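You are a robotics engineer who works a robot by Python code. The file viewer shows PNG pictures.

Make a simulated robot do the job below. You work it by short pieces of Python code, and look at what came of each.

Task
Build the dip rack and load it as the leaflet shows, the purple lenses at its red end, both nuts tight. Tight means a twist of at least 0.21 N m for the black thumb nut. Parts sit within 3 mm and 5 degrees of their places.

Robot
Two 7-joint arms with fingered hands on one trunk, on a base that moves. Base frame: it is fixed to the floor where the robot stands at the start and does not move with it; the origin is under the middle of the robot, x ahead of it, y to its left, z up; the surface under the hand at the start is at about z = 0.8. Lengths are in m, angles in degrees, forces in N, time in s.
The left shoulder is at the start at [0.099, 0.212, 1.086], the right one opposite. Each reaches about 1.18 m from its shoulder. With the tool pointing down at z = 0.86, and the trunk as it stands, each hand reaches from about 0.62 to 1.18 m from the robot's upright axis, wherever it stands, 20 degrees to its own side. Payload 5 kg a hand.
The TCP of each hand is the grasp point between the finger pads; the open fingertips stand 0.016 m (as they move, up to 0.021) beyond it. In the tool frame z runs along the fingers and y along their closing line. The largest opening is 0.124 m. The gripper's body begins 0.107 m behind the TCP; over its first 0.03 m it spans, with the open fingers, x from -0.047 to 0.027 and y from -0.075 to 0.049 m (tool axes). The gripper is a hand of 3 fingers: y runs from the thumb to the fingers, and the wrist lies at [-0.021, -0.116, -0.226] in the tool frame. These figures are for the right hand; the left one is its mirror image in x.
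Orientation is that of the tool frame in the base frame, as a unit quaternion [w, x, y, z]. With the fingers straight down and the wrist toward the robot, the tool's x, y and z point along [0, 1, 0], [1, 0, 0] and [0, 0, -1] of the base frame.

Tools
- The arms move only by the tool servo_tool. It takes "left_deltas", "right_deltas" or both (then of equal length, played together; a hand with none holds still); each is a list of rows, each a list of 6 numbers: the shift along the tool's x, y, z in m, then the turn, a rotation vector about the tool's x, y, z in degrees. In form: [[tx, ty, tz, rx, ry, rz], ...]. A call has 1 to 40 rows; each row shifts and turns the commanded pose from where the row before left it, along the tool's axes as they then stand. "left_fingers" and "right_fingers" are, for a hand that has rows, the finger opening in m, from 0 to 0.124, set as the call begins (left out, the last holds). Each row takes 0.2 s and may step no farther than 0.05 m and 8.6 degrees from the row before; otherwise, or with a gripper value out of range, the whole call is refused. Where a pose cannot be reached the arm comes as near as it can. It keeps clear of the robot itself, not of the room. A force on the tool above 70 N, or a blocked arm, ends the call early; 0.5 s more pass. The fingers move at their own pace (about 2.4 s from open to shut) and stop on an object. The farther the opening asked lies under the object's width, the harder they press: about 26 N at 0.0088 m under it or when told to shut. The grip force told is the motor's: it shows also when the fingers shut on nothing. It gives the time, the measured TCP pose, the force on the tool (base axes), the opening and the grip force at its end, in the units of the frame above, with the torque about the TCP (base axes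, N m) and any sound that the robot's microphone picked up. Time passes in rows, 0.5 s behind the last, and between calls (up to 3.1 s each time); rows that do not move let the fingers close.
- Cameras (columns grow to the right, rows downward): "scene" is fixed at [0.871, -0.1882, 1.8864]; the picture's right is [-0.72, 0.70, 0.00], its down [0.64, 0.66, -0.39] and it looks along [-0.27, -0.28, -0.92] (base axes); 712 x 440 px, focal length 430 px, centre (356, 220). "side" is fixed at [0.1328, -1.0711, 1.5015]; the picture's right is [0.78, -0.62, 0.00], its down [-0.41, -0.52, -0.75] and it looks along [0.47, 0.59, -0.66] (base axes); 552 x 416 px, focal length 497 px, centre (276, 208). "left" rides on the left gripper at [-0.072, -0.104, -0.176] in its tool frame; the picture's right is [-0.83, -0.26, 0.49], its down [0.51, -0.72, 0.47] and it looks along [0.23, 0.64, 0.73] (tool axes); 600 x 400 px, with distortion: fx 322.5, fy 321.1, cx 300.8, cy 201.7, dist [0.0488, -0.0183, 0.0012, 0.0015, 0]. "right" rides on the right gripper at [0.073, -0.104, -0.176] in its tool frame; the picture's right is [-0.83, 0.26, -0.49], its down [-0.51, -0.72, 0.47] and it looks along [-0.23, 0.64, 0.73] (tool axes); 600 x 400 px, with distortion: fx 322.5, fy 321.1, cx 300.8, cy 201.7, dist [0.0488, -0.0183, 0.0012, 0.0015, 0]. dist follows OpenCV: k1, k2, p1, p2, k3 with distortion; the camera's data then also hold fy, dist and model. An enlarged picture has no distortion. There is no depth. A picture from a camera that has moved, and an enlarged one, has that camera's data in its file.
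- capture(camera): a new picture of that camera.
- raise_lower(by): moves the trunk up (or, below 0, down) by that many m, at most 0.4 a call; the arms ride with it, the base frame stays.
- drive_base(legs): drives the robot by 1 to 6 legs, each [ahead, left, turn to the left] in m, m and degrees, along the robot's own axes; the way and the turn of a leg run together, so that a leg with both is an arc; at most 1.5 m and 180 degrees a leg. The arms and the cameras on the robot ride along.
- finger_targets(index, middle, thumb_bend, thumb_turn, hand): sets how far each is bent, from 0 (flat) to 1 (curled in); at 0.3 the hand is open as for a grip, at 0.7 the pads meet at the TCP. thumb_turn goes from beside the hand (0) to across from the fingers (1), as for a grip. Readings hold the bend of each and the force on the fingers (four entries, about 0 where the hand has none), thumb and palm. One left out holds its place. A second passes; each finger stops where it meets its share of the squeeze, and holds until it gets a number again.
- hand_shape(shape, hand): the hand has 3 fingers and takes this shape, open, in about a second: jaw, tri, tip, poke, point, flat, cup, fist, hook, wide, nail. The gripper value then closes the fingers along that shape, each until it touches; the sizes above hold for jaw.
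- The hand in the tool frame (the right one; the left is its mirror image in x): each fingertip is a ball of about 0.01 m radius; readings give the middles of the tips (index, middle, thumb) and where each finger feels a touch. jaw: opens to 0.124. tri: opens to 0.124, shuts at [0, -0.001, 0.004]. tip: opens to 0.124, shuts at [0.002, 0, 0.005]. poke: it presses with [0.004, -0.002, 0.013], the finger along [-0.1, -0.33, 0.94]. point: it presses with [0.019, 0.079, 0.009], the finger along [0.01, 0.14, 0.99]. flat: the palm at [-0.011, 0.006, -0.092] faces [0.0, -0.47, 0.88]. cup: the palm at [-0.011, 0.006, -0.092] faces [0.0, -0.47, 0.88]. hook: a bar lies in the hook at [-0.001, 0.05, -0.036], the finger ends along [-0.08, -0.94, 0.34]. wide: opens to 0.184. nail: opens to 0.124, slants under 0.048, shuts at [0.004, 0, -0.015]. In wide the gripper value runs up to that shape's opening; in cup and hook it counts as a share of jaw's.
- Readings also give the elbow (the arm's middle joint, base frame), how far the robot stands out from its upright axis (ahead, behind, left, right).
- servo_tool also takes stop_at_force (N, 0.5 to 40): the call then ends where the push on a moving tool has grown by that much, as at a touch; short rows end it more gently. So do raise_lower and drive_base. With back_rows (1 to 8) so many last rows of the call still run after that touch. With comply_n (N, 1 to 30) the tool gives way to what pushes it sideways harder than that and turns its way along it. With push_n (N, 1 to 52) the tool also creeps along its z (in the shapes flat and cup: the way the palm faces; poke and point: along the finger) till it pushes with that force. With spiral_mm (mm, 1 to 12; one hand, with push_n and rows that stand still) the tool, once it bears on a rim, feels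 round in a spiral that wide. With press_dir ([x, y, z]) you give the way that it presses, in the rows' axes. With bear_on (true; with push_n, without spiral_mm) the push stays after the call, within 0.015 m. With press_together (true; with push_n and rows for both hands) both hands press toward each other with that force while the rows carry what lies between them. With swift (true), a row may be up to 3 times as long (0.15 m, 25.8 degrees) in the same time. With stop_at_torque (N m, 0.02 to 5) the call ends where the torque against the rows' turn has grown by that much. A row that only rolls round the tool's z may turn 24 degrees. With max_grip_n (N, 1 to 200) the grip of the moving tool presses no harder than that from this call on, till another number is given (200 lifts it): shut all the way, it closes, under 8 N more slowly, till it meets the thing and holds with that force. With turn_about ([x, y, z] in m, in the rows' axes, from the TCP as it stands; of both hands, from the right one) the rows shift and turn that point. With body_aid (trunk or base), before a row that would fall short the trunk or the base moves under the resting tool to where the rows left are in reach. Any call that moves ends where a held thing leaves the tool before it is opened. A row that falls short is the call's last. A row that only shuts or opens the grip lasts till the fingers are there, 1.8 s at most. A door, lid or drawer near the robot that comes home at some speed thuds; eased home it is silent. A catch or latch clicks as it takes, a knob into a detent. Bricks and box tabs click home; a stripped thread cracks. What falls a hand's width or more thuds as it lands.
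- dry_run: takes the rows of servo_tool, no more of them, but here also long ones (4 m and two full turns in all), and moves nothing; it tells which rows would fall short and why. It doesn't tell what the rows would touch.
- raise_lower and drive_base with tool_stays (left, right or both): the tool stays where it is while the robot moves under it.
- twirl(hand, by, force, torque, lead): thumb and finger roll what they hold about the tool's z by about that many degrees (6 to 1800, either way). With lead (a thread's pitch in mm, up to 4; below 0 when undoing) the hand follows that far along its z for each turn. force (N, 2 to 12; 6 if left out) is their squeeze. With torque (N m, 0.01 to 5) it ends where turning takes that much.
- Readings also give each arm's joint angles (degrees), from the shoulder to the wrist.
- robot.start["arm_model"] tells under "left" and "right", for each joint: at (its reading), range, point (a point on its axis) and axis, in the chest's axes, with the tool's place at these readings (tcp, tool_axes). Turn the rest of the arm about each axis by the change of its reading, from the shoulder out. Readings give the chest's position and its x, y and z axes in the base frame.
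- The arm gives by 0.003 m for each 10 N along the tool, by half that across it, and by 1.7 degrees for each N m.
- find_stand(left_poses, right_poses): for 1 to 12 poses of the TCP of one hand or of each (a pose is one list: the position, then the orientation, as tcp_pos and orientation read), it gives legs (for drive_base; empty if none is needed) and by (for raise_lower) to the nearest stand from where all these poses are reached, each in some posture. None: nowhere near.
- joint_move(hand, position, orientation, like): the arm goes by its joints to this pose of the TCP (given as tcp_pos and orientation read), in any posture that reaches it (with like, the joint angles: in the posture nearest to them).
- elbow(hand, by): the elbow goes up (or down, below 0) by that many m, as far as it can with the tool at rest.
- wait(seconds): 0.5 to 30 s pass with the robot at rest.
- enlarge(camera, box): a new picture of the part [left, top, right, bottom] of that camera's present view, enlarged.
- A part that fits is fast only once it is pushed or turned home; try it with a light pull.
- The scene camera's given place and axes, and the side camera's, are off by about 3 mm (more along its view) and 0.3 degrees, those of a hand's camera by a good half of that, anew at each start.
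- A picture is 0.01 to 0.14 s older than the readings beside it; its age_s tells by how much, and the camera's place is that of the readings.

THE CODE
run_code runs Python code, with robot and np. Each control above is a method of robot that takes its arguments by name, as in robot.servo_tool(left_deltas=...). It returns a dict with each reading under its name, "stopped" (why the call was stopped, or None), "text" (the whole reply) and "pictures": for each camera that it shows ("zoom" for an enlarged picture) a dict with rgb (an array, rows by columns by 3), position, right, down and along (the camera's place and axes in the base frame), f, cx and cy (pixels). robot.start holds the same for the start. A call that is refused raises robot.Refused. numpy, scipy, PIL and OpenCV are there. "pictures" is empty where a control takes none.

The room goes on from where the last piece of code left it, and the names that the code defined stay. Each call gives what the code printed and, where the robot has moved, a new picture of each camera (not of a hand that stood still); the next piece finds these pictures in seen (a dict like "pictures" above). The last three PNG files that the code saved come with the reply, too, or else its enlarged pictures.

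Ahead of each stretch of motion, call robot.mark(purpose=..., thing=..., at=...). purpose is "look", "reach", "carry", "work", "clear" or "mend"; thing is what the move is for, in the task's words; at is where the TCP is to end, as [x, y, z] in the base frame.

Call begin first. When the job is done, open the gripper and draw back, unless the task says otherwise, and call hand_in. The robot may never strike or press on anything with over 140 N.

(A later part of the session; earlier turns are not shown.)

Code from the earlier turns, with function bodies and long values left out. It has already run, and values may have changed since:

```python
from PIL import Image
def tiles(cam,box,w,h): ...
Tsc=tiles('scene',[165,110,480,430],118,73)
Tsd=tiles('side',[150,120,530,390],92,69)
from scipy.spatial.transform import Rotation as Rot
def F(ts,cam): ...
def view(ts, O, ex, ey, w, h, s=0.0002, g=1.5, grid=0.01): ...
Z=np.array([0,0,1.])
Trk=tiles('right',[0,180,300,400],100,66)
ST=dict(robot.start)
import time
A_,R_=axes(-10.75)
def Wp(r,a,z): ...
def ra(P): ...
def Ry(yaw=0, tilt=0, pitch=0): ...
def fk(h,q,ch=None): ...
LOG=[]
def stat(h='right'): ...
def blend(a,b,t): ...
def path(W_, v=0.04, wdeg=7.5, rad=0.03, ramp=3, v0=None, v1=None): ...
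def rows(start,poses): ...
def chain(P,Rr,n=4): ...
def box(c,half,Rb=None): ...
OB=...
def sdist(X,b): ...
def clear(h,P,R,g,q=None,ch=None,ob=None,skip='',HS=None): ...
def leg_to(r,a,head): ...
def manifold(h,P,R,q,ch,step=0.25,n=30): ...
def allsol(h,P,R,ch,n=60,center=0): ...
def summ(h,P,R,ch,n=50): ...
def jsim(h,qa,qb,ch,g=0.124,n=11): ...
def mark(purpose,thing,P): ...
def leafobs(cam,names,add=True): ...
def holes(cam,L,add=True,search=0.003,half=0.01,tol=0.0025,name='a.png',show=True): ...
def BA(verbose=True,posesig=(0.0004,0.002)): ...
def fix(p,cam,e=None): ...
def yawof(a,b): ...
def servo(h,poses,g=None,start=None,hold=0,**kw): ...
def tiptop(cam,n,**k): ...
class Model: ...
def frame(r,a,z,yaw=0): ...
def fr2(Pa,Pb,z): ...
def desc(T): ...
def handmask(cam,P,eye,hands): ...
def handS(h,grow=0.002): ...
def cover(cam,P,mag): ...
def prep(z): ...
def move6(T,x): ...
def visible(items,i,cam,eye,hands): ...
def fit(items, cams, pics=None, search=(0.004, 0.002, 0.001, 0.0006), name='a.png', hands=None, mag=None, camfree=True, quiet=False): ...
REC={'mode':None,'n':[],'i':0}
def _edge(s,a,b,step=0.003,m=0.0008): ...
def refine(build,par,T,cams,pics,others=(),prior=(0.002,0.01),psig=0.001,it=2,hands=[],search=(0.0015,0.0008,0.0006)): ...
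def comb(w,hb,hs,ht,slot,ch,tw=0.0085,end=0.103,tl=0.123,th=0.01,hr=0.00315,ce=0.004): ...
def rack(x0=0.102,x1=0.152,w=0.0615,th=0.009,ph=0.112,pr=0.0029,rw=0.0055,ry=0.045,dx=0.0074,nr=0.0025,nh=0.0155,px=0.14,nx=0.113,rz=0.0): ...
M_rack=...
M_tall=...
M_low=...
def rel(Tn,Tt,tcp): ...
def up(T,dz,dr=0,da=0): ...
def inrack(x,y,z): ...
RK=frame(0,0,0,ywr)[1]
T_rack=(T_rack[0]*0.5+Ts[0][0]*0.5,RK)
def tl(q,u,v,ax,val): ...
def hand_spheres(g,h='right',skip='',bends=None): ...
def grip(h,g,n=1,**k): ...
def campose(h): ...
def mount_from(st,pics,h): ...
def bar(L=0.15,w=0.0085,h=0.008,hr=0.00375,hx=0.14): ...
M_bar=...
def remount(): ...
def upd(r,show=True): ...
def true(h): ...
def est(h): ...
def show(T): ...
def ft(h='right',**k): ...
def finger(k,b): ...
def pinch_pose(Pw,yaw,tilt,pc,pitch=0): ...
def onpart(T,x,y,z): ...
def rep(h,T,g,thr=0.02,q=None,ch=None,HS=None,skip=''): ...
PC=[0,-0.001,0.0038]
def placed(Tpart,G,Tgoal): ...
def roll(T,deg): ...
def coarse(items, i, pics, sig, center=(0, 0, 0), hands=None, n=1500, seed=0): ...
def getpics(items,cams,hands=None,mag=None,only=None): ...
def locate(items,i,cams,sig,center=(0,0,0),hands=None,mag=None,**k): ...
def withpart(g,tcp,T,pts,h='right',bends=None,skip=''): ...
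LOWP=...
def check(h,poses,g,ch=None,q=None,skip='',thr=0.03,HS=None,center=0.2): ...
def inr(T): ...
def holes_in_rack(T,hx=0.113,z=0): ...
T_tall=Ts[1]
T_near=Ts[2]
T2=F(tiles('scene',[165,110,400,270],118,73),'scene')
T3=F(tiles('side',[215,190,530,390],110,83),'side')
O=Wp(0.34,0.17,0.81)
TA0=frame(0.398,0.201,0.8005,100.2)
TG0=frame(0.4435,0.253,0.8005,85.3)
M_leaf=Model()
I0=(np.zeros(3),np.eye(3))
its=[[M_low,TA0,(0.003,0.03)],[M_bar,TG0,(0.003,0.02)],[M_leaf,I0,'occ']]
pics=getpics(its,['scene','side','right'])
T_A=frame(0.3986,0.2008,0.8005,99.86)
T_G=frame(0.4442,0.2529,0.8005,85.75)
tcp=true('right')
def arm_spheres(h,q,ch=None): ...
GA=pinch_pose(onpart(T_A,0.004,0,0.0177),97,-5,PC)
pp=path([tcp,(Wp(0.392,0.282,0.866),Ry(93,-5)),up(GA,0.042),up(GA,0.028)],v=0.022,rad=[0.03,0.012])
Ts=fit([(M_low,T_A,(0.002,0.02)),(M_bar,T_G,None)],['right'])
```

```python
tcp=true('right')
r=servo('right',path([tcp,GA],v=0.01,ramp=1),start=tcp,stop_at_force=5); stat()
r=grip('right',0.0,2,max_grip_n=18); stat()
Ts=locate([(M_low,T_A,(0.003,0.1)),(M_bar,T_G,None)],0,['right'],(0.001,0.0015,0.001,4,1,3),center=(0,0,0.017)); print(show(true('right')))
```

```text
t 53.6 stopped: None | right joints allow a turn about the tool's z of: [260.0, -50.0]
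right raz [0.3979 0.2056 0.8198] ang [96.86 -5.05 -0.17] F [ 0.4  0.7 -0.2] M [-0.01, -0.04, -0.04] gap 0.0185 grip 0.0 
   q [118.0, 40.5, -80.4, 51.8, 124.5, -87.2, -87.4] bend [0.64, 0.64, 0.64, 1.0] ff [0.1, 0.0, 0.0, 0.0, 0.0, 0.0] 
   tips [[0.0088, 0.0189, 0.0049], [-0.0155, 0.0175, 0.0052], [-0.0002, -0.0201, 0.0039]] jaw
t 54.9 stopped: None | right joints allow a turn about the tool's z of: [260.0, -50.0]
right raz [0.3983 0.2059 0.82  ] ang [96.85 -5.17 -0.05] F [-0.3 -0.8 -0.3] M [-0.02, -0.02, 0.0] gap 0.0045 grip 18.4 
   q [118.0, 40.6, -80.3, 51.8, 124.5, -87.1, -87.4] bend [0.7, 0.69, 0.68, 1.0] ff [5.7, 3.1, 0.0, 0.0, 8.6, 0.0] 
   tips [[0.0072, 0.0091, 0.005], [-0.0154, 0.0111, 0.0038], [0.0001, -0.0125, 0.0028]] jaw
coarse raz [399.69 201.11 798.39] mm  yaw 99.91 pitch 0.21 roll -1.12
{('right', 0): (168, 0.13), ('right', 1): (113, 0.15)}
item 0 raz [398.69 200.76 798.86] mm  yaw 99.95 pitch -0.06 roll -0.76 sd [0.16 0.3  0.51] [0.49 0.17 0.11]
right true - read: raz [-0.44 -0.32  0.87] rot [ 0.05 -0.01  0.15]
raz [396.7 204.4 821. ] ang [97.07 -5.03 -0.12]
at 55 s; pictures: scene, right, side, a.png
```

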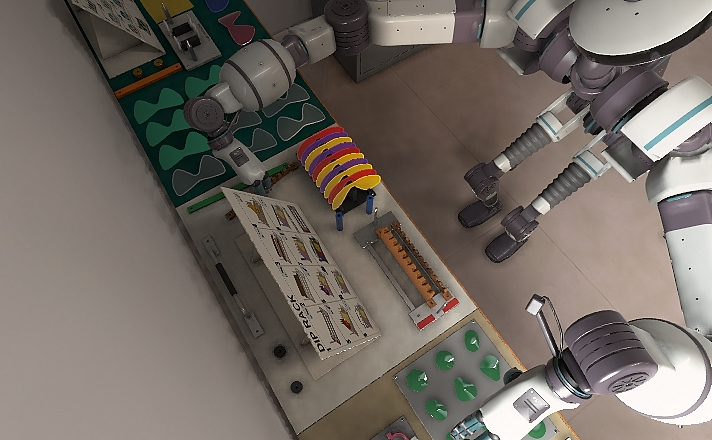

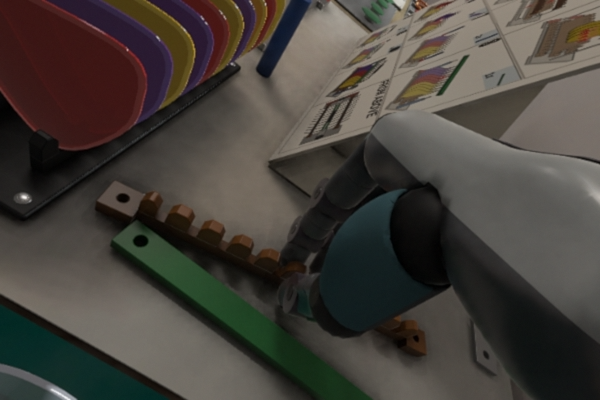

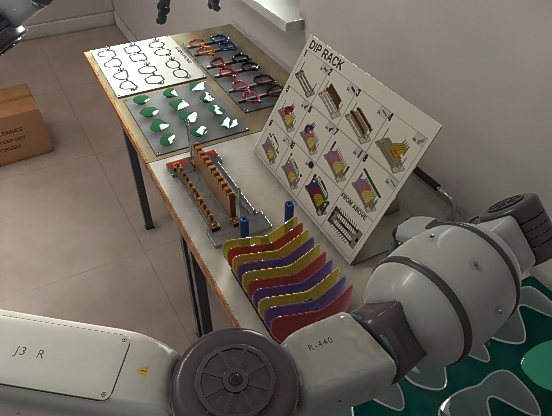

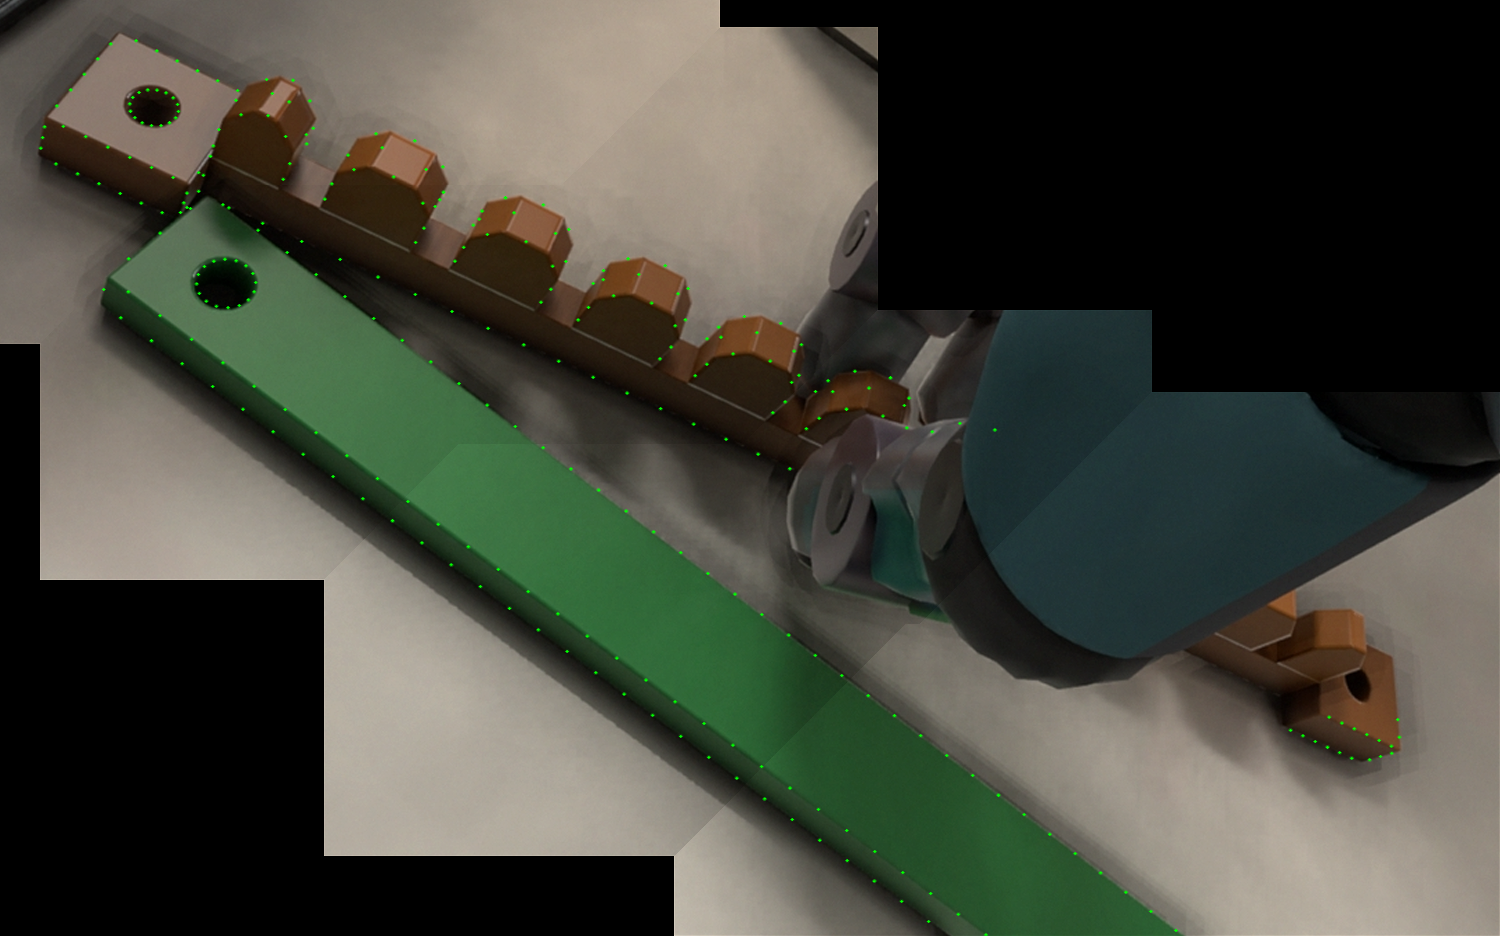

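```python
tcp=up(true('right'),0.0008); Tn=frame(0.3987,0.2008,0.8004,99.95); HS=withpart(0.006,tcp,Tn,LOWP); OB.pop('combA',None)
goalA=roll(inrack(-0.0075,0.045,0.025),-17); H=rel(Tn,goalA,tcp); print(show(H)); rep('right',rel(Tn,roll(inrack(-0.0075,0.045,0.009),-17),tcp),0.014,q=np.array([128,25,-92,112,55,-88,90.]))
pp=path([tcp,up(tcp,0.022,-0.001,0.001),(Wp(0.397,0.235,0.875),Ry(96,-5)),(Wp(0.40,0.225,0.965),Ry(90,-5)),(Wp(0.36,0.07,0.98),Ry(60,-3)),(Wp(0.17,0.035,0.98),Ry(8,3)),(Wp(0.02,0.052,0.97),Ry(-3,10)),up(H,0.055,0,0.006),H],v=0.038,rad=[0.01,0.02,0.05,0.08,0.08,0.05,0.03])
check('right',pp,0.006,HS=HS,thr=0.04,center=0)
d=robot.dry_run(right_deltas=rows(tcp,pp))['text']; print(d)
if 'every row is in reach' in d:
    mark('carry','second low comb',H[0])
    r=servo('right',pp,start=tcp,hold=1); stat(); print(ra(ST['right_elbow']))
    Ts=locate([(M_rack,T_rack,None),(M_tall,T_tall,None),(M_low,goalA,(0.003,0.1)),(M_low,T_near,None)],2,['right','scene'],(0.001,0.0015,0.0015,3,1.5,2),center=(0,0,0.017)); print(show(true('right')),inr(Ts[2])); holes_in_rack(Ts[2])
```

```text
raz [ -3.9  52.1 855.2] ang [-2.83 11.95 -0.98]
raz [ -3.9  52.1 839.2] ang [-2.83 11.95 -0.98] ik 0.0000 m30 {'tall': (np.float64(4.9), 't')}
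25 rows; ik err 0.0001 margin (23, 3, array([124.,  37., -80.,  44., 125., -92., -84.])) end [135.  22. -99. 102.  71. -81.  86.] {'leaflet': (27, 'm', 1), 'table': (10, 'part', 0), 'lenses': (-2, 'part', 0), 'postL': (35, 'part', 24), 'postR': (40, 'part', 20), 'tall': (10, 't', 24), 'green': (5, 'part', 0)}
every row is in reach
right fingertips at the last pose, as now bent (base frame): [[0.612, -0.335, 0.846], [0.608, -0.358, 0.847], [0.59, -0.338, 0.852]]
t 60.5 stopped: None | right joints allow a turn about the tool's z of: [130.0, -220.0]
right raz [-0.0022  0.0526  0.8529] ang [-2.86 12.02 -1.36] F [-0.4 -0.4  0. ] M [-0.01, 0.02, -0.01] gap 0.0035 grip 17.6 
   q [134.8, 21.8, -98.6, 102.6, 71.4, -81.5, 85.4] bend [0.7, 0.7, 0.69, 1.0] ff [10.0, 5.9, 0.0, 0.1, 15.8, 0.0] 
   tips [[0.0082, 0.0096, 0.0041], [-0.0154, 0.0111, 0.0038], [-0.0006, -0.0115, 0.0032]] jaw
[ 0.4339 -0.1256  1.1479]
coarse raz [ -5.34  47.58 834.77] mm  yaw -1.93 pitch 0.27 roll -15.04
{('right', 0): (129, 0.18), ('right', 1): (246, 0.05), ('right', 2): (196, 0.12), ('right', 3): (79, 0.1), ('scene', 0): (293, 0.22), ('scene', 1): (275, 0.17), ('scene', 2): (191, 0.19), ('scene', 3): (175, 0.16)}
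item 2 raz [ -5.72  47.52 834.6 ] mm  yaw -1.90 pitch -0.01 roll -15.30 sd [0.08 0.06 0.16] [0.11 0.3  0.03]
right true - read: raz [-0.9  -0.51  0.76] rot [-0.01 -0.12 -0.04]
raz [ -2.   52.8 854.8] ang [-2.78 11.95 -1.39] rack xyz [-5.48 48.06 24.48] yaw -2.00 pitch -0.01 roll -15.30
holes [array([-118.41,   52.01,   24.47]), array([107.45,  44.11,  24.5 ])]
at 60 s; pictures: scene, right, side, a.png
```

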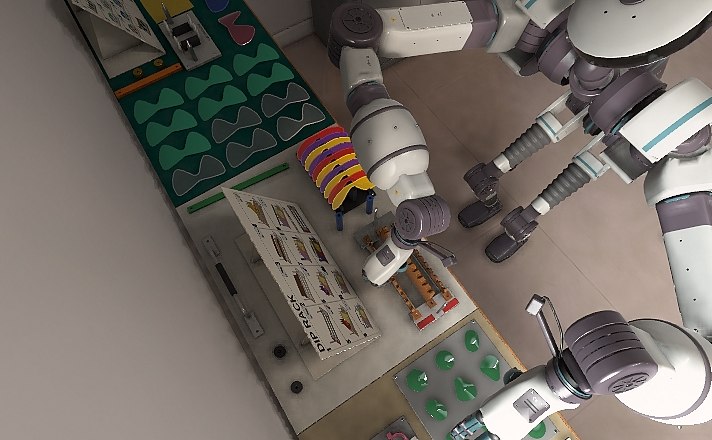

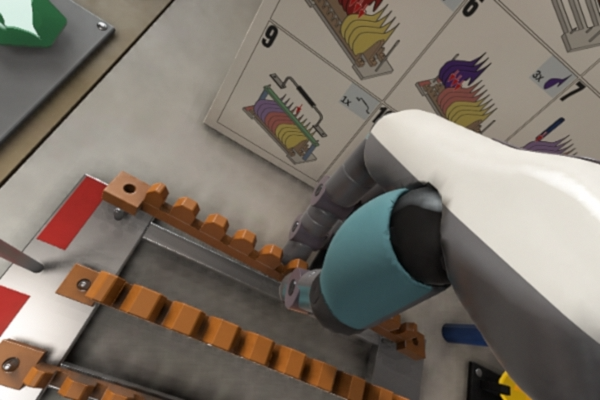

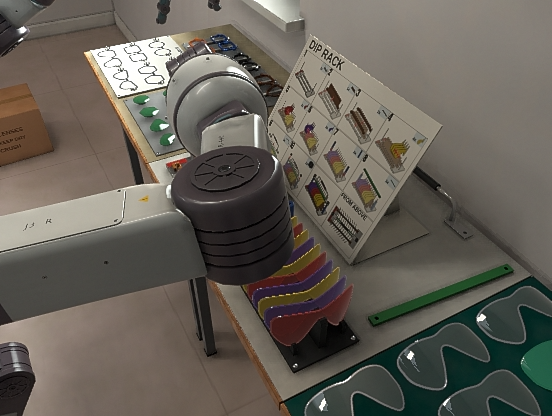

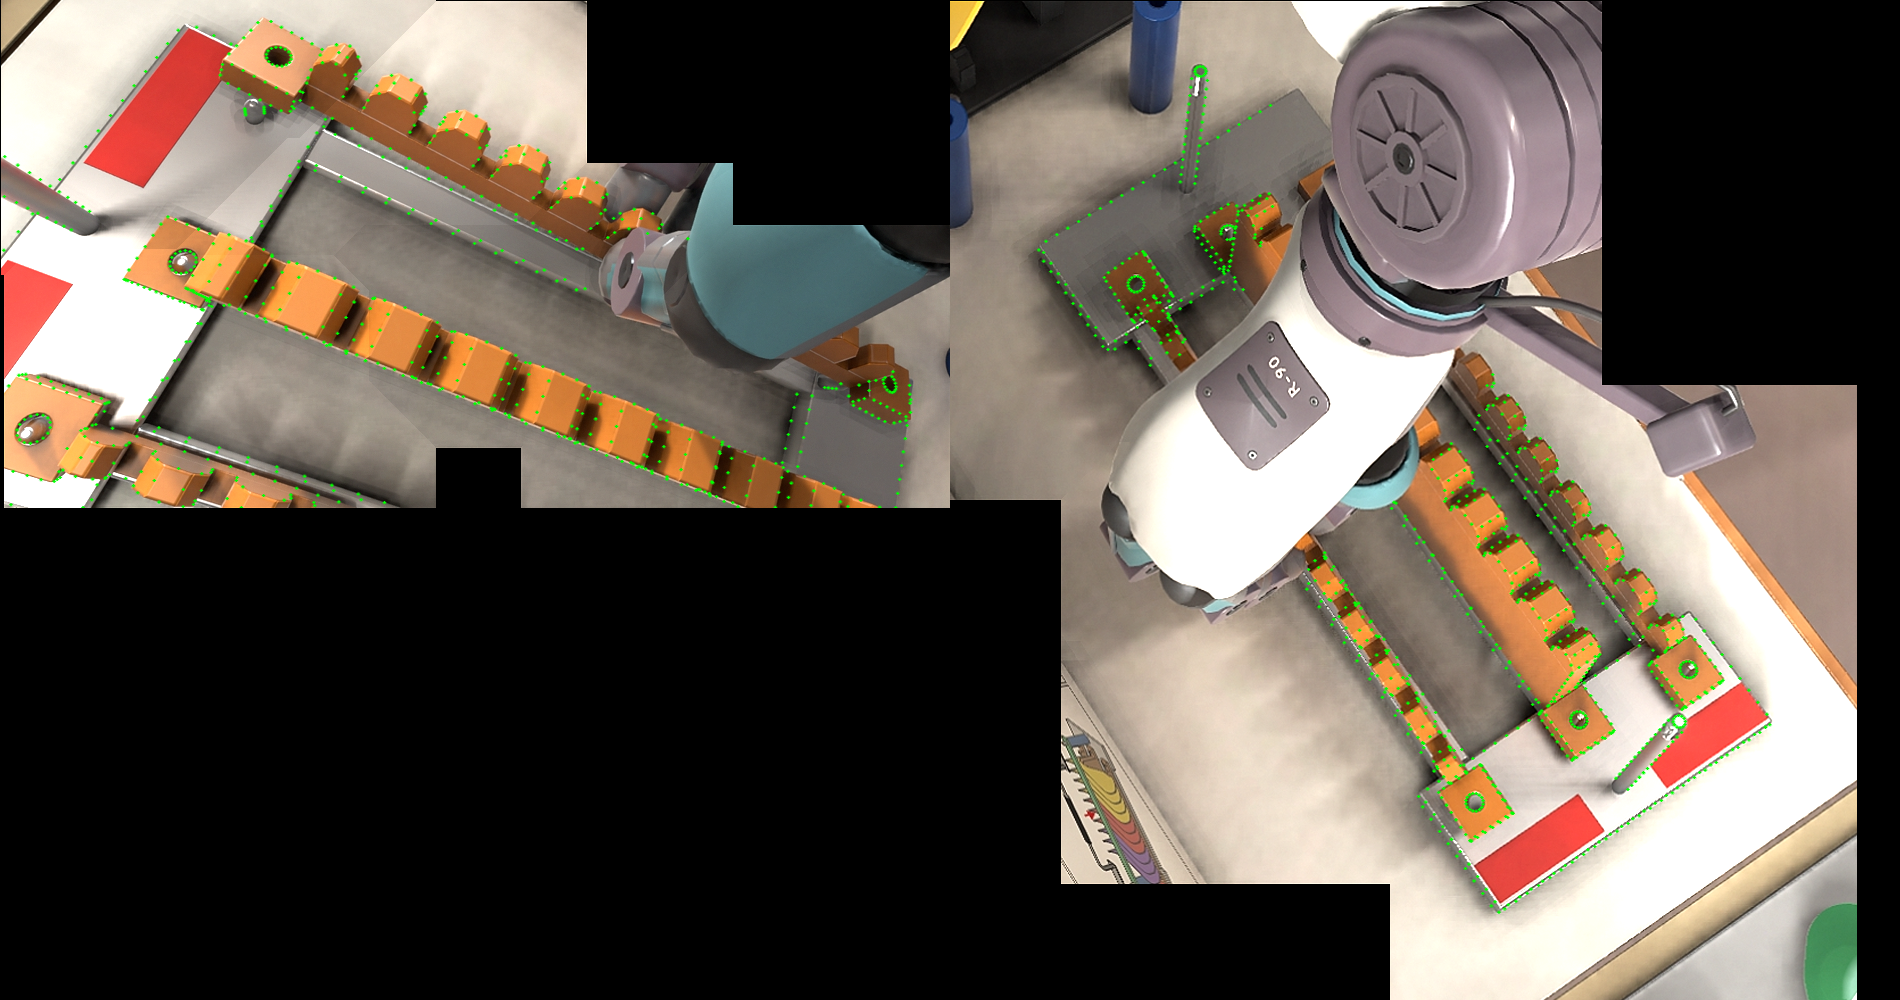

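```python
tcp=true('right'); Tn=Ts[2]; g2=roll(inrack(-0.0074,0.0449,0.009),-17.5)
a=rel(Tn,roll(inrack(-0.0074,0.045,0.019),-17.5),tcp); b=rel(Tn,g2,tcp); rep('right',b,0.014)
pp=[blend(tcp,a,0.5),a,a]+[blend(a,b,t) for t in np.linspace(0,1,5)[1:]]
mark('carry','second low comb',b[0])
r=servo('right',pp,start=tcp,stop_at_force=4,hold=1); stat()
Ts=locate([(M_rack,T_rack,None),(M_tall,T_tall,None),(M_low,g2,(0.003,0.1)),(M_low,T_near,None)],2,['right','scene'],(0.001,0.001,0.002,3,1.5,1),center=(0,0,0.017)); print(show(true('right')),inr(Ts[2])); holes_in_rack(Ts[2])
```

```text
raz [ -4.1  50.6 839.1] ang [-0.78 14.14 -1.41] ik 0.0000 m33 {'table': (np.float64(19.9), 'i'), 'tall': (np.float64(5.2), 't')}
t 62.2 stopped: None | right joints allow a turn about the tool's z of: [130.0, -210.0]
right raz [-0.0042  0.0519  0.8379] ang [-0.78 13.99 -1.34] F [ 0.3 -1.3  1. ] M [-0.03, 0.03, -0.03] gap 0.0024 grip 18.0 
   q [133.3, 21.5, -98.5, 101.4, 72.1, -80.5, 82.5] bend [0.7, 0.7, 0.69, 1.0] ff [9.2, 6.0, 0.0, 0.1, 16.0, 0.0] 
   tips [[0.0076, 0.0095, 0.0039], [-0.0155, 0.0101, 0.0044], [-0.0012, -0.0134, 0.0031]] jaw
coarse raz [ -7.84  43.99 817.69] mm  yaw 0.10 pitch 0.28 roll -16.96
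{('right', 0): (124, 0.16), ('right', 1): (232, 0.07), ('right', 2): (200, 0.11), ('right', 3): (84, 0.11), ('scene', 0): (285, 0.33), ('scene', 1): (260, 0.16), ('scene', 2): (194, 0.19), ('scene', 3): (173, 0.17)}
item 2 raz [ -7.97  44.37 819.26] mm  yaw 0.11 pitch 0.13 roll -17.06 sd [0.07 0.06 0.16] [0.1  0.29 0.03]
right true - read: raz [-0.11  0.07  2.5 ] rot [ 0.07 -0.1  -0.  ]
raz [ -4.8  51.  839.2] ang [-0.71 13.88 -1.41] rack xyz [-7.73 44.92  9.15] yaw 0.01 pitch 0.13 roll -17.06
holes [array([-120.73,   44.9 ,    9.41]), array([105.27,  44.93,   8.89])]
at 62 s; pictures: scene, right, side, a.png
```

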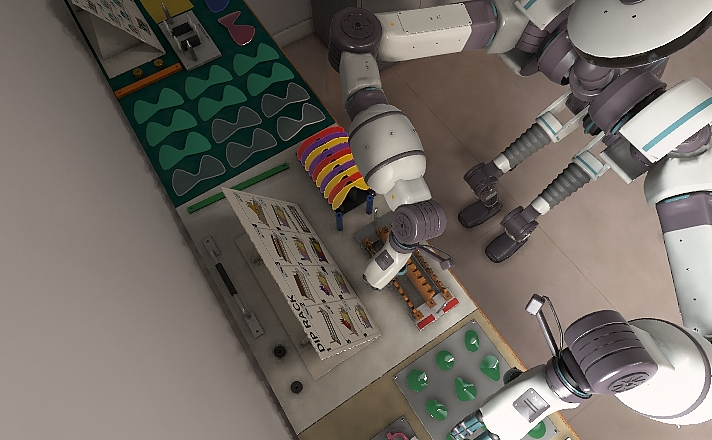

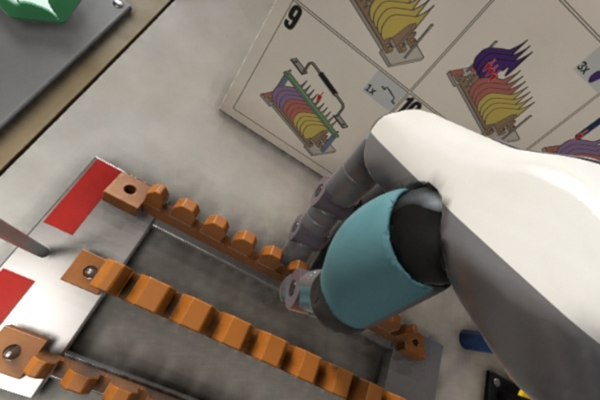

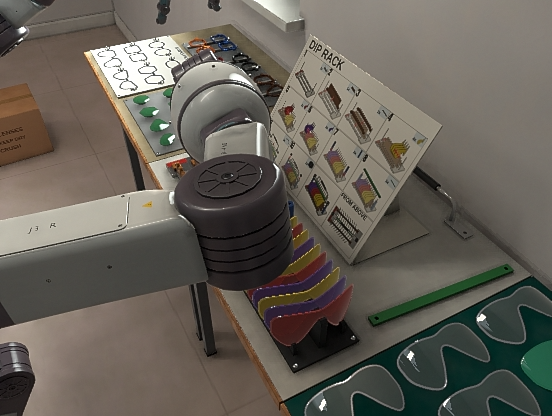

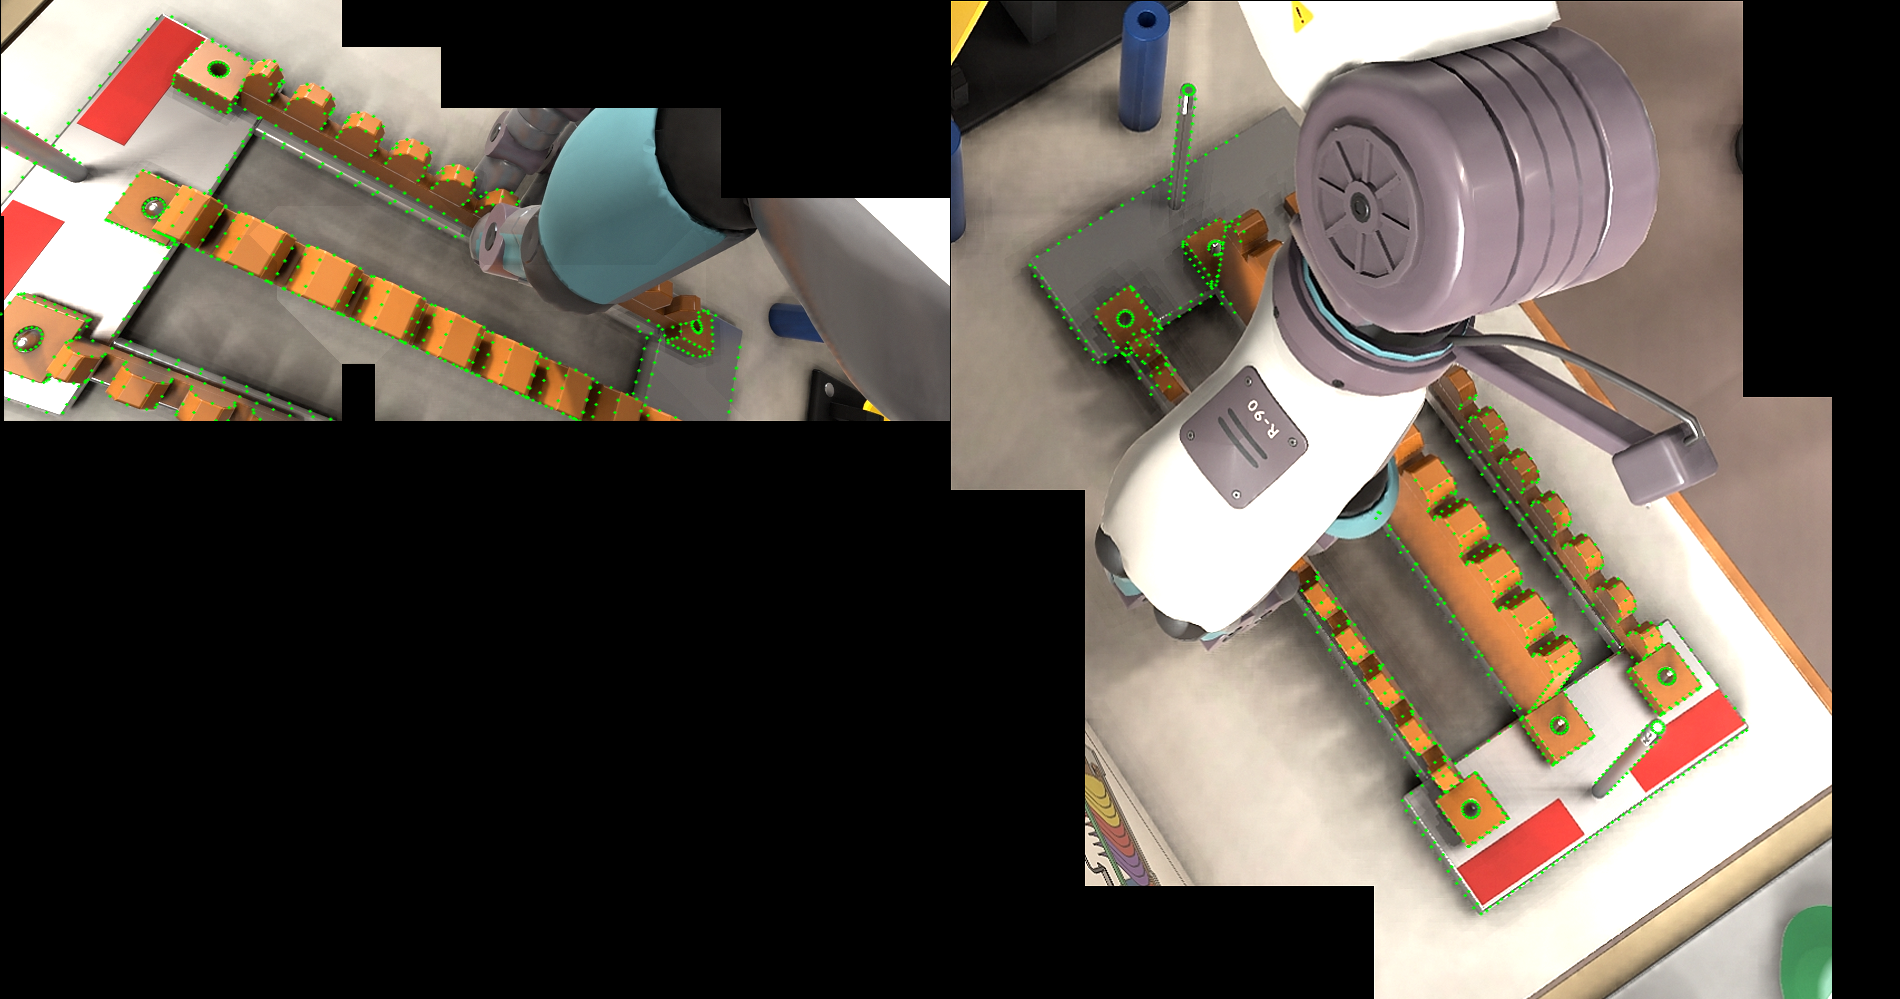

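```python
mark('clear','second low comb',true('right')[0])
r=grip('right',0.013); stat()
Ts=locate([(M_rack,T_rack,(0.0007,0.004)),(M_tall,T_tall,(0.0007,0.004)),(M_low,roll(inrack(-0.0074,0.045,0.001),-2),(0.003,0.1)),(M_low,T_near,(0.0007,0.004))],2,['right','scene'],(0.0005,0.0005,0.003,6,1,0.3)); print(show(true('right')),inr(Ts[2])); holes_in_rack(Ts[2])
```

```text
t 63.4 stopped: None | right joints allow a turn about the tool's z of: [130.0, -210.0]
right raz [-0.0047  0.0519  0.8382] ang [-0.78 13.99 -1.34] F [-1.   0.9  0.1] M [0.03, 0.02, -0.01] gap 0.0116 grip 0.0 
   q [133.3, 21.5, -98.5, 101.4, 72.1, -80.5, 82.5] bend [0.67, 0.66, 0.66, 1.0] ff [0.0, 0.1, 0.1, 0.1, 0.0, 0.0] 
   tips [[0.0095, 0.0147, 0.0051], [-0.0159, 0.0163, 0.0049], [-0.0011, -0.0186, 0.0041]] jaw
coarse raz [ -7.93  43.31 809.21] mm  yaw 0.08 pitch 0.17 roll -5.42
{('right', 0): (127, 0.15), ('right', 1): (228, 0.06), ('right', 2): (195, 0.13), ('right', 3): (85, 0.1), ('scene', 0): (290, 0.26), ('scene', 1): (259, 0.2), ('scene', 2): (184, 0.17), ('scene', 3): (173, 0.16)}
item 0 raz [  0.08  -0.8  809.62] mm  yaw 0.18 pitch -0.04 roll 0.00 sd [0.1  0.07 0.29] [0.06 0.09 0.04]
item 1 raz [ -0.17  -1.19 809.96] mm  yaw -0.04 pitch -0.04 roll -0.19 sd [0.11 0.09 0.3 ] [0.08 0.09 0.04]
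item 2 raz [ -7.91  43.62 810.53] mm  yaw 0.12 pitch -0.08 roll -5.39 sd [0.1  0.08 0.32] [0.11 0.27 0.04]
item 3 raz [ -7.25 -45.43 810.23] mm  yaw 0.09 pitch -0.01 roll -0.36 sd [0.17 0.09 0.48] [0.19 0.17 0.09]
right true - read: raz [-0.14  0.1   1.56] rot [-0.11 -0.18  0.03]
raz [ -5.2  51.1 838.6] ang [-0.71 14.04 -1.45] rack xyz [-7.68 44.17  0.42] yaw 0.02 pitch -0.08 roll -5.39
holes [array([-120.68,   44.12,    0.27]), array([105.32,  44.21,   0.58])]
at 63 s; pictures: scene, right, side, a.png
```

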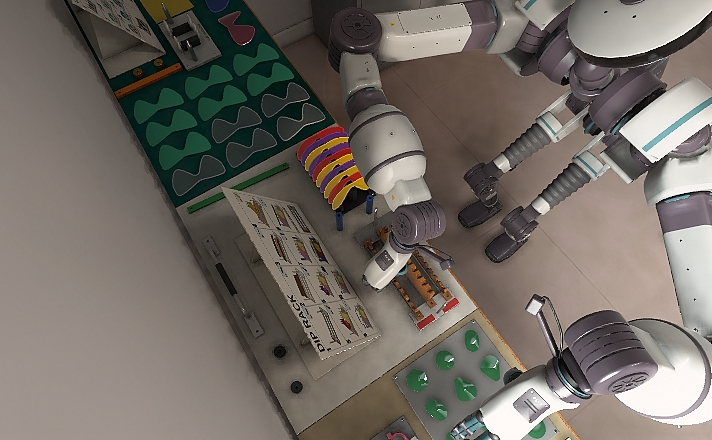

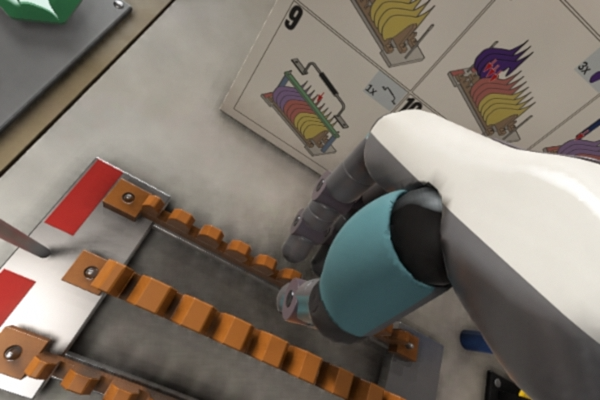

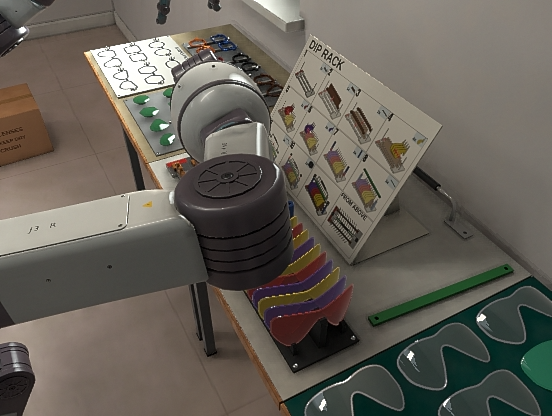

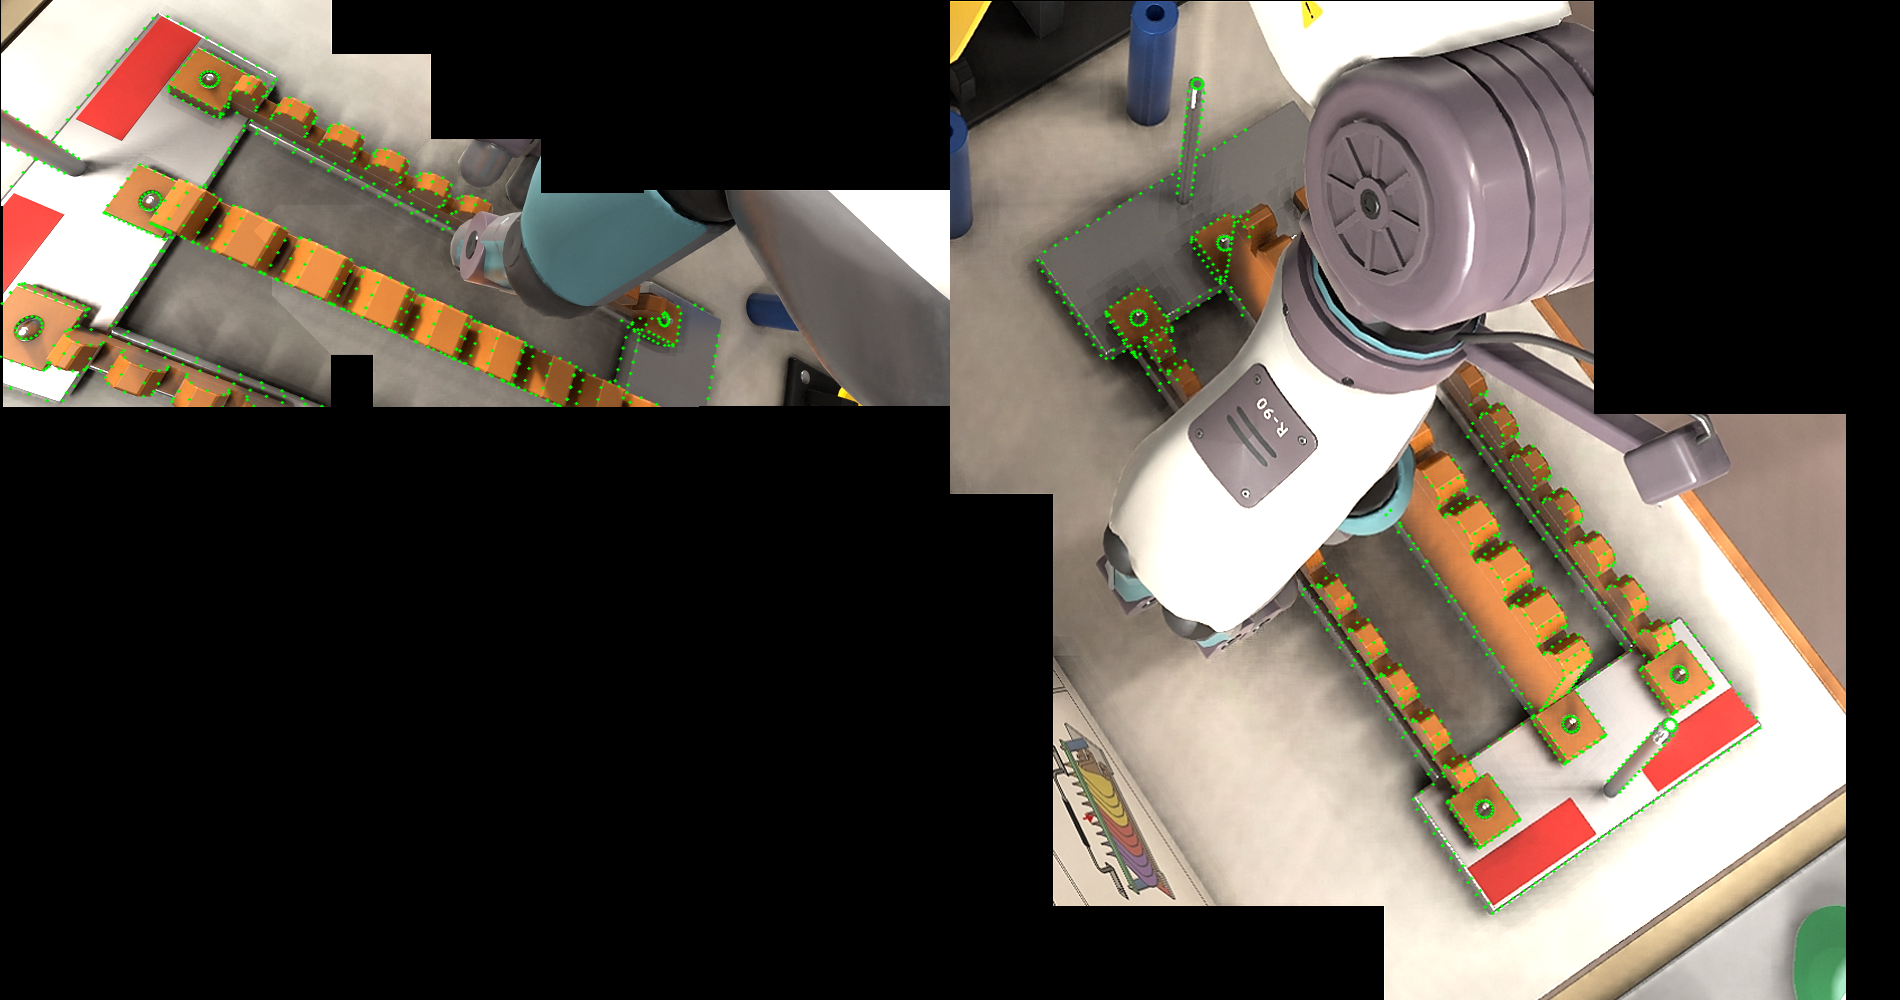

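```python
from scipy.interpolate import CubicSpline
T_rack=(Ts[0][0]*0.6+T_rack[0]*0.4,RK); T_rack[0][2]=0.81; T_far=Ts[2]
CP=np.array([(0,76.3),(15,78.8),(30,81.3),(45,82.3),(58,81.3),(67,78),(73,72),(75.5,63),(76,53),(75,41),(71,28),(64,15),(55,4),(46,0),(38,4),(28,16),(18,31),(10,45),(5,51),(0,52.5)])*0.001
def outline(d):
    P=CP.copy(); t=np.gradient(np.vstack([P[1]*[-1,1],P,P[-2]*[-1,1]]),axis=0)[1:-1]; t/=np.linalg.norm(t,axis=1)[:,None]; P=P+np.stack([-t[:,1],t[:,0]],1)*np.array(d)[:,None]
    Q=np.vstack([P,(P[-2:0:-1]*[-1,1]),P[:1]]); C0=np.vstack([CP,(CP[-2:0:-1]*[-1,1]),CP[:1]]); s=np.concatenate([[0],np.cumsum(np.linalg.norm(np.diff(C0,axis=0),axis=1))])
    return CubicSpline(s,Q,bc_type='periodic'),s[-1]
def lens(sag=0.0205,t=0.0016,step=0.004,**d):
    m=Model(); cs,L=outline([d.get('d%d'%i,0) for i in range(len(CP))]); Rr=(0.075**2+sag**2)/(2*sag); n=int(L/step)
    def S(yz,side): 
        y=yz[...,0]; c=np.sqrt(1-(y/Rr)**2); return np.stack([-Rr*(1-c)+side*t/2*c,y+side*t/2*y/Rr,yz[...,1]],-1)
    s=(np.arange(n)+0.5)*L/n
    for side in(-1,1):
        P=S(cs(s),side); Tn=S(cs(s+1e-4),side)-P; Tn/=np.linalg.norm(Tn,axis=1)[:,None]; m.pts+=list(P); m.tan+=list(Tn)
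    if REC['mode']!='play':
        D=cs(np.linspace(0,L,2000)); ys=np.linspace(D[:,0].min(),D[:,0].max(),17)
        for y0,y1 in zip(ys,ys[1:]):
            k=D[(D[:,0]>=y0-2e-4)&(D[:,0]<=y1+2e-4)]; V_=[]
            for y in(y0,y1):
                e=k[np.abs(k[:,0]-y)<6e-4]; V_+=[(y,e[:,1].min()+0.0004),(y,e[:,1].max()-0.0004)]
            V_=np.array(V_); m.solid(np.vstack([S(V_,-0.9),S(V_,0.9)]))
    m.cs=cs;m.L=L;m.S=S
    return m
M_lens=lens()
TL_=[frame(0.2455+0.0199*i,0.002,0.8145,0) for i in range(10)]
P1={'scene':Tsc,'side':Tsd,'right':Trk}
for z in Tsd: z['cam']='side'
its=[(M_lens,T,(0.002,0.015)) for T in TL_]
t0=time.time(); TL_=fit(its,['scene','side','right'],pics=P1,hands=[],search=(0.003,0.002,0.0012),camfree=False); print(time.time()-t0)
```

```text
{('scene', 0): (147, 0.41), ('scene', 1): (103, 0.39), ('scene', 2): (110, 0.48), ('scene', 3): (115, 0.57), ('scene', 4): (106, 0.64), ('scene', 5): (107, 0.58), ('scene', 6): (109, 0.46), ('scene', 7): (111, 0.58), ('scene', 8): (102, 0.6), ('scene', 9): (104, 0.57), ('side', 0): (93, 0.32), ('side', 1): (97, 0.3), ('side', 2): (96, 0.43), ('side', 3): (97, 0.27), ('side', 4): (98, 0.28), ('side', 5): (96, 0.32), ('side', 6): (102, 0.45), ('side', 7): (106, 0.47), ('side', 8): (110, 0.37), ('side', 9): (157, 0.43), ('right', 0): (147, 0.22), ('right', 1): (145, 0.23), ('right', 2): (147, 0.29), ('right', 3): (127, 0.27), ('right', 4): (115, 0.15), ('right', 5): (109, 0.16), ('right', 6): (98, 0.17), ('right', 7): (77, 0.25), ('right', 8): (63, 0.28), ('right', 9): (28, 0.24)}
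item 0 raz [245.34   2.65 815.27] mm  yaw -0.14 pitch -0.09 roll -0.02 sd [0.14 0.08 0.12] [0.08 0.12 0.07]
item 1 raz [265.52   3.07 815.05] mm  yaw -0.24 pitch -0.37 roll 0.30 sd [0.18 0.09 0.12] [0.08 0.14 0.08]
item 2 raz [285.11   2.21 815.35] mm  yaw 0.12 pitch -0.11 roll -0.80 sd [0.19 0.1  0.13] [0.08 0.16 0.08]
item 3 raz [304.97   2.73 815.41] mm  yaw 0.17 pitch 0.15 roll -0.11 sd [0.18 0.1  0.12] [0.09 0.14 0.08]
item 4 raz [324.92   3.02 815.55] mm  yaw 0.18 pitch 0.24 roll 0.06 sd [0.18 0.1  0.12] [0.09 0.15 0.09]
item 5 raz [345.4    3.1  815.07] mm  yaw 0.61 pitch -0.20 roll -0.31 sd [0.18 0.13 0.12] [0.1  0.16 0.08]
item 6 raz [365.63   2.73 815.41] mm  yaw 0.69 pitch -0.49 roll -0.62 sd [0.18 0.15 0.13] [0.11 0.18 0.09]
item 7 raz [385.57   2.5  815.57] mm  yaw 0.71 pitch -0.58 roll -0.75 sd [0.19 0.21 0.13] [0.16 0.19 0.1 ]
item 8 raz [404.98   3.12 815.36] mm  yaw 0.02 pitch -0.07 roll 0.17 sd [0.2  0.24 0.12] [0.18 0.18 0.11]
item 9 raz [424.6    2.8  816.05] mm  yaw 0.55 pitch 0.46 roll -0.48 sd [0.18 0.18 0.13] [0.15 0.18 0.1 ]
31.823720693588257
at 63 s; pictures: a.png
```

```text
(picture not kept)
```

```python
def stack(pitch=0.02,**k):
    l=lens(step=0.005,**k); m=Model()
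    for i in range(10):
        d=np.array([(i-4.5)*pitch,0,0]); m.pts+=[p+d for p in l.pts]; m.tan+=l.tan
        for E in l.pieces: E=E.copy(); E[:,3]-=E[:,:3]@d; m.pieces.append(E)
    return m
par0=dict(sag=0.0205,t=0.0016,pitch=0.01997,**{'d%d'%i:-0.0006 for i in range(len(CP))})
par_s,T_st,M_st=refine(stack,par0,frame(0.3352,0.0028,0.8153,0.1),['scene','side','right'],P1,it=3,psig=0.002,search=(0.0016,0.001,0.0008))
Ts=fit([(M_st,T_st,(0.001,0.005))],['scene','side','right'],pics=P1,hands=[],search=(0.0008,),camfree=True)
par_L={k:v for k,v in par_s.items() if k!='pitch'}; M_lens=lens(**par_L)
D=M_lens.cs(np.linspace(0,M_lens.L,1000)); i=D[:,0].argmax(); print('widest',D[i],'top',D[D[:,1].argmax()],'bottom',D[D[:,1].argmin()],M_lens.cs(0),M_lens.cs(M_lens.L/2))
for z in(0.035,0.04,0.045,0.05,0.055,0.06,0.065,0.07):
    k=D[(D[:,0]>0.06)]; j=np.abs(k[:,1]-z).argmin(); print(z,M_lens.S(k[j],0))
```

```text
{'sag': np.float64(21.81), 't': np.float64(1.34), 'pitch': np.float64(20.0), 'd0': np.float64(-1.37), 'd1': np.float64(-0.87), 'd2': np.float64(-0.57), 'd3': np.float64(-0.88), 'd4': np.float64(-1.11), 'd5': np.float64(-0.74), 'd6': np.float64(-0.7), 'd7': np.float64(-0.73), 'd8': np.float64(-0.88), 'd9': np.float64(-0.62), 'd10': np.float64(-1.13), 'd11': np.float64(-0.59), 'd12': np.float64(-1.25), 'd13': np.float64(-0.7), 'd14': np.float64(0.07), 'd15': np.float64(0.94), 'd16': np.float64(0.64), 'd17': np.float64(0.36), 'd18': np.float64(-0.6), 'd19': np.float64(-0.58)} raz [335.1    1.93 815.62] mm  yaw 0.06 pitch -0.01 roll -0.25
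{('scene', 0): (934, 0.31), ('side', 0): (825, 0.11), ('right', 0): (771, 0.18)}
item 0 raz [335.13   1.95 815.64] mm  yaw 0.04 pitch -0.01 roll -0.22 sd [0.07 0.05 0.04] [0.04 0.05 0.03]
right true - read: raz [ 0.09 -0.42  0.38] rot [-0.05  0.05 -0.04]
widest [0.0751 0.0518] top [0.0423 0.0814] bottom [-0.0456  0.0007] [0.     0.0749] [-0.      0.0531]
0.035 [-0.0204  0.0727  0.0351]
0.04 [-0.0213  0.0741  0.0399]
0.045 [-0.0218  0.0749  0.0449]
0.05 [-0.0219  0.0751  0.05  ]
0.055 [-0.0219  0.0751  0.055 ]
0.06 [-0.0218  0.075   0.0601]
0.065 [-0.0215  0.0745  0.0651]
0.07 [-0.0207  0.0732  0.0699]
at 63 s; pictures: a.png
```

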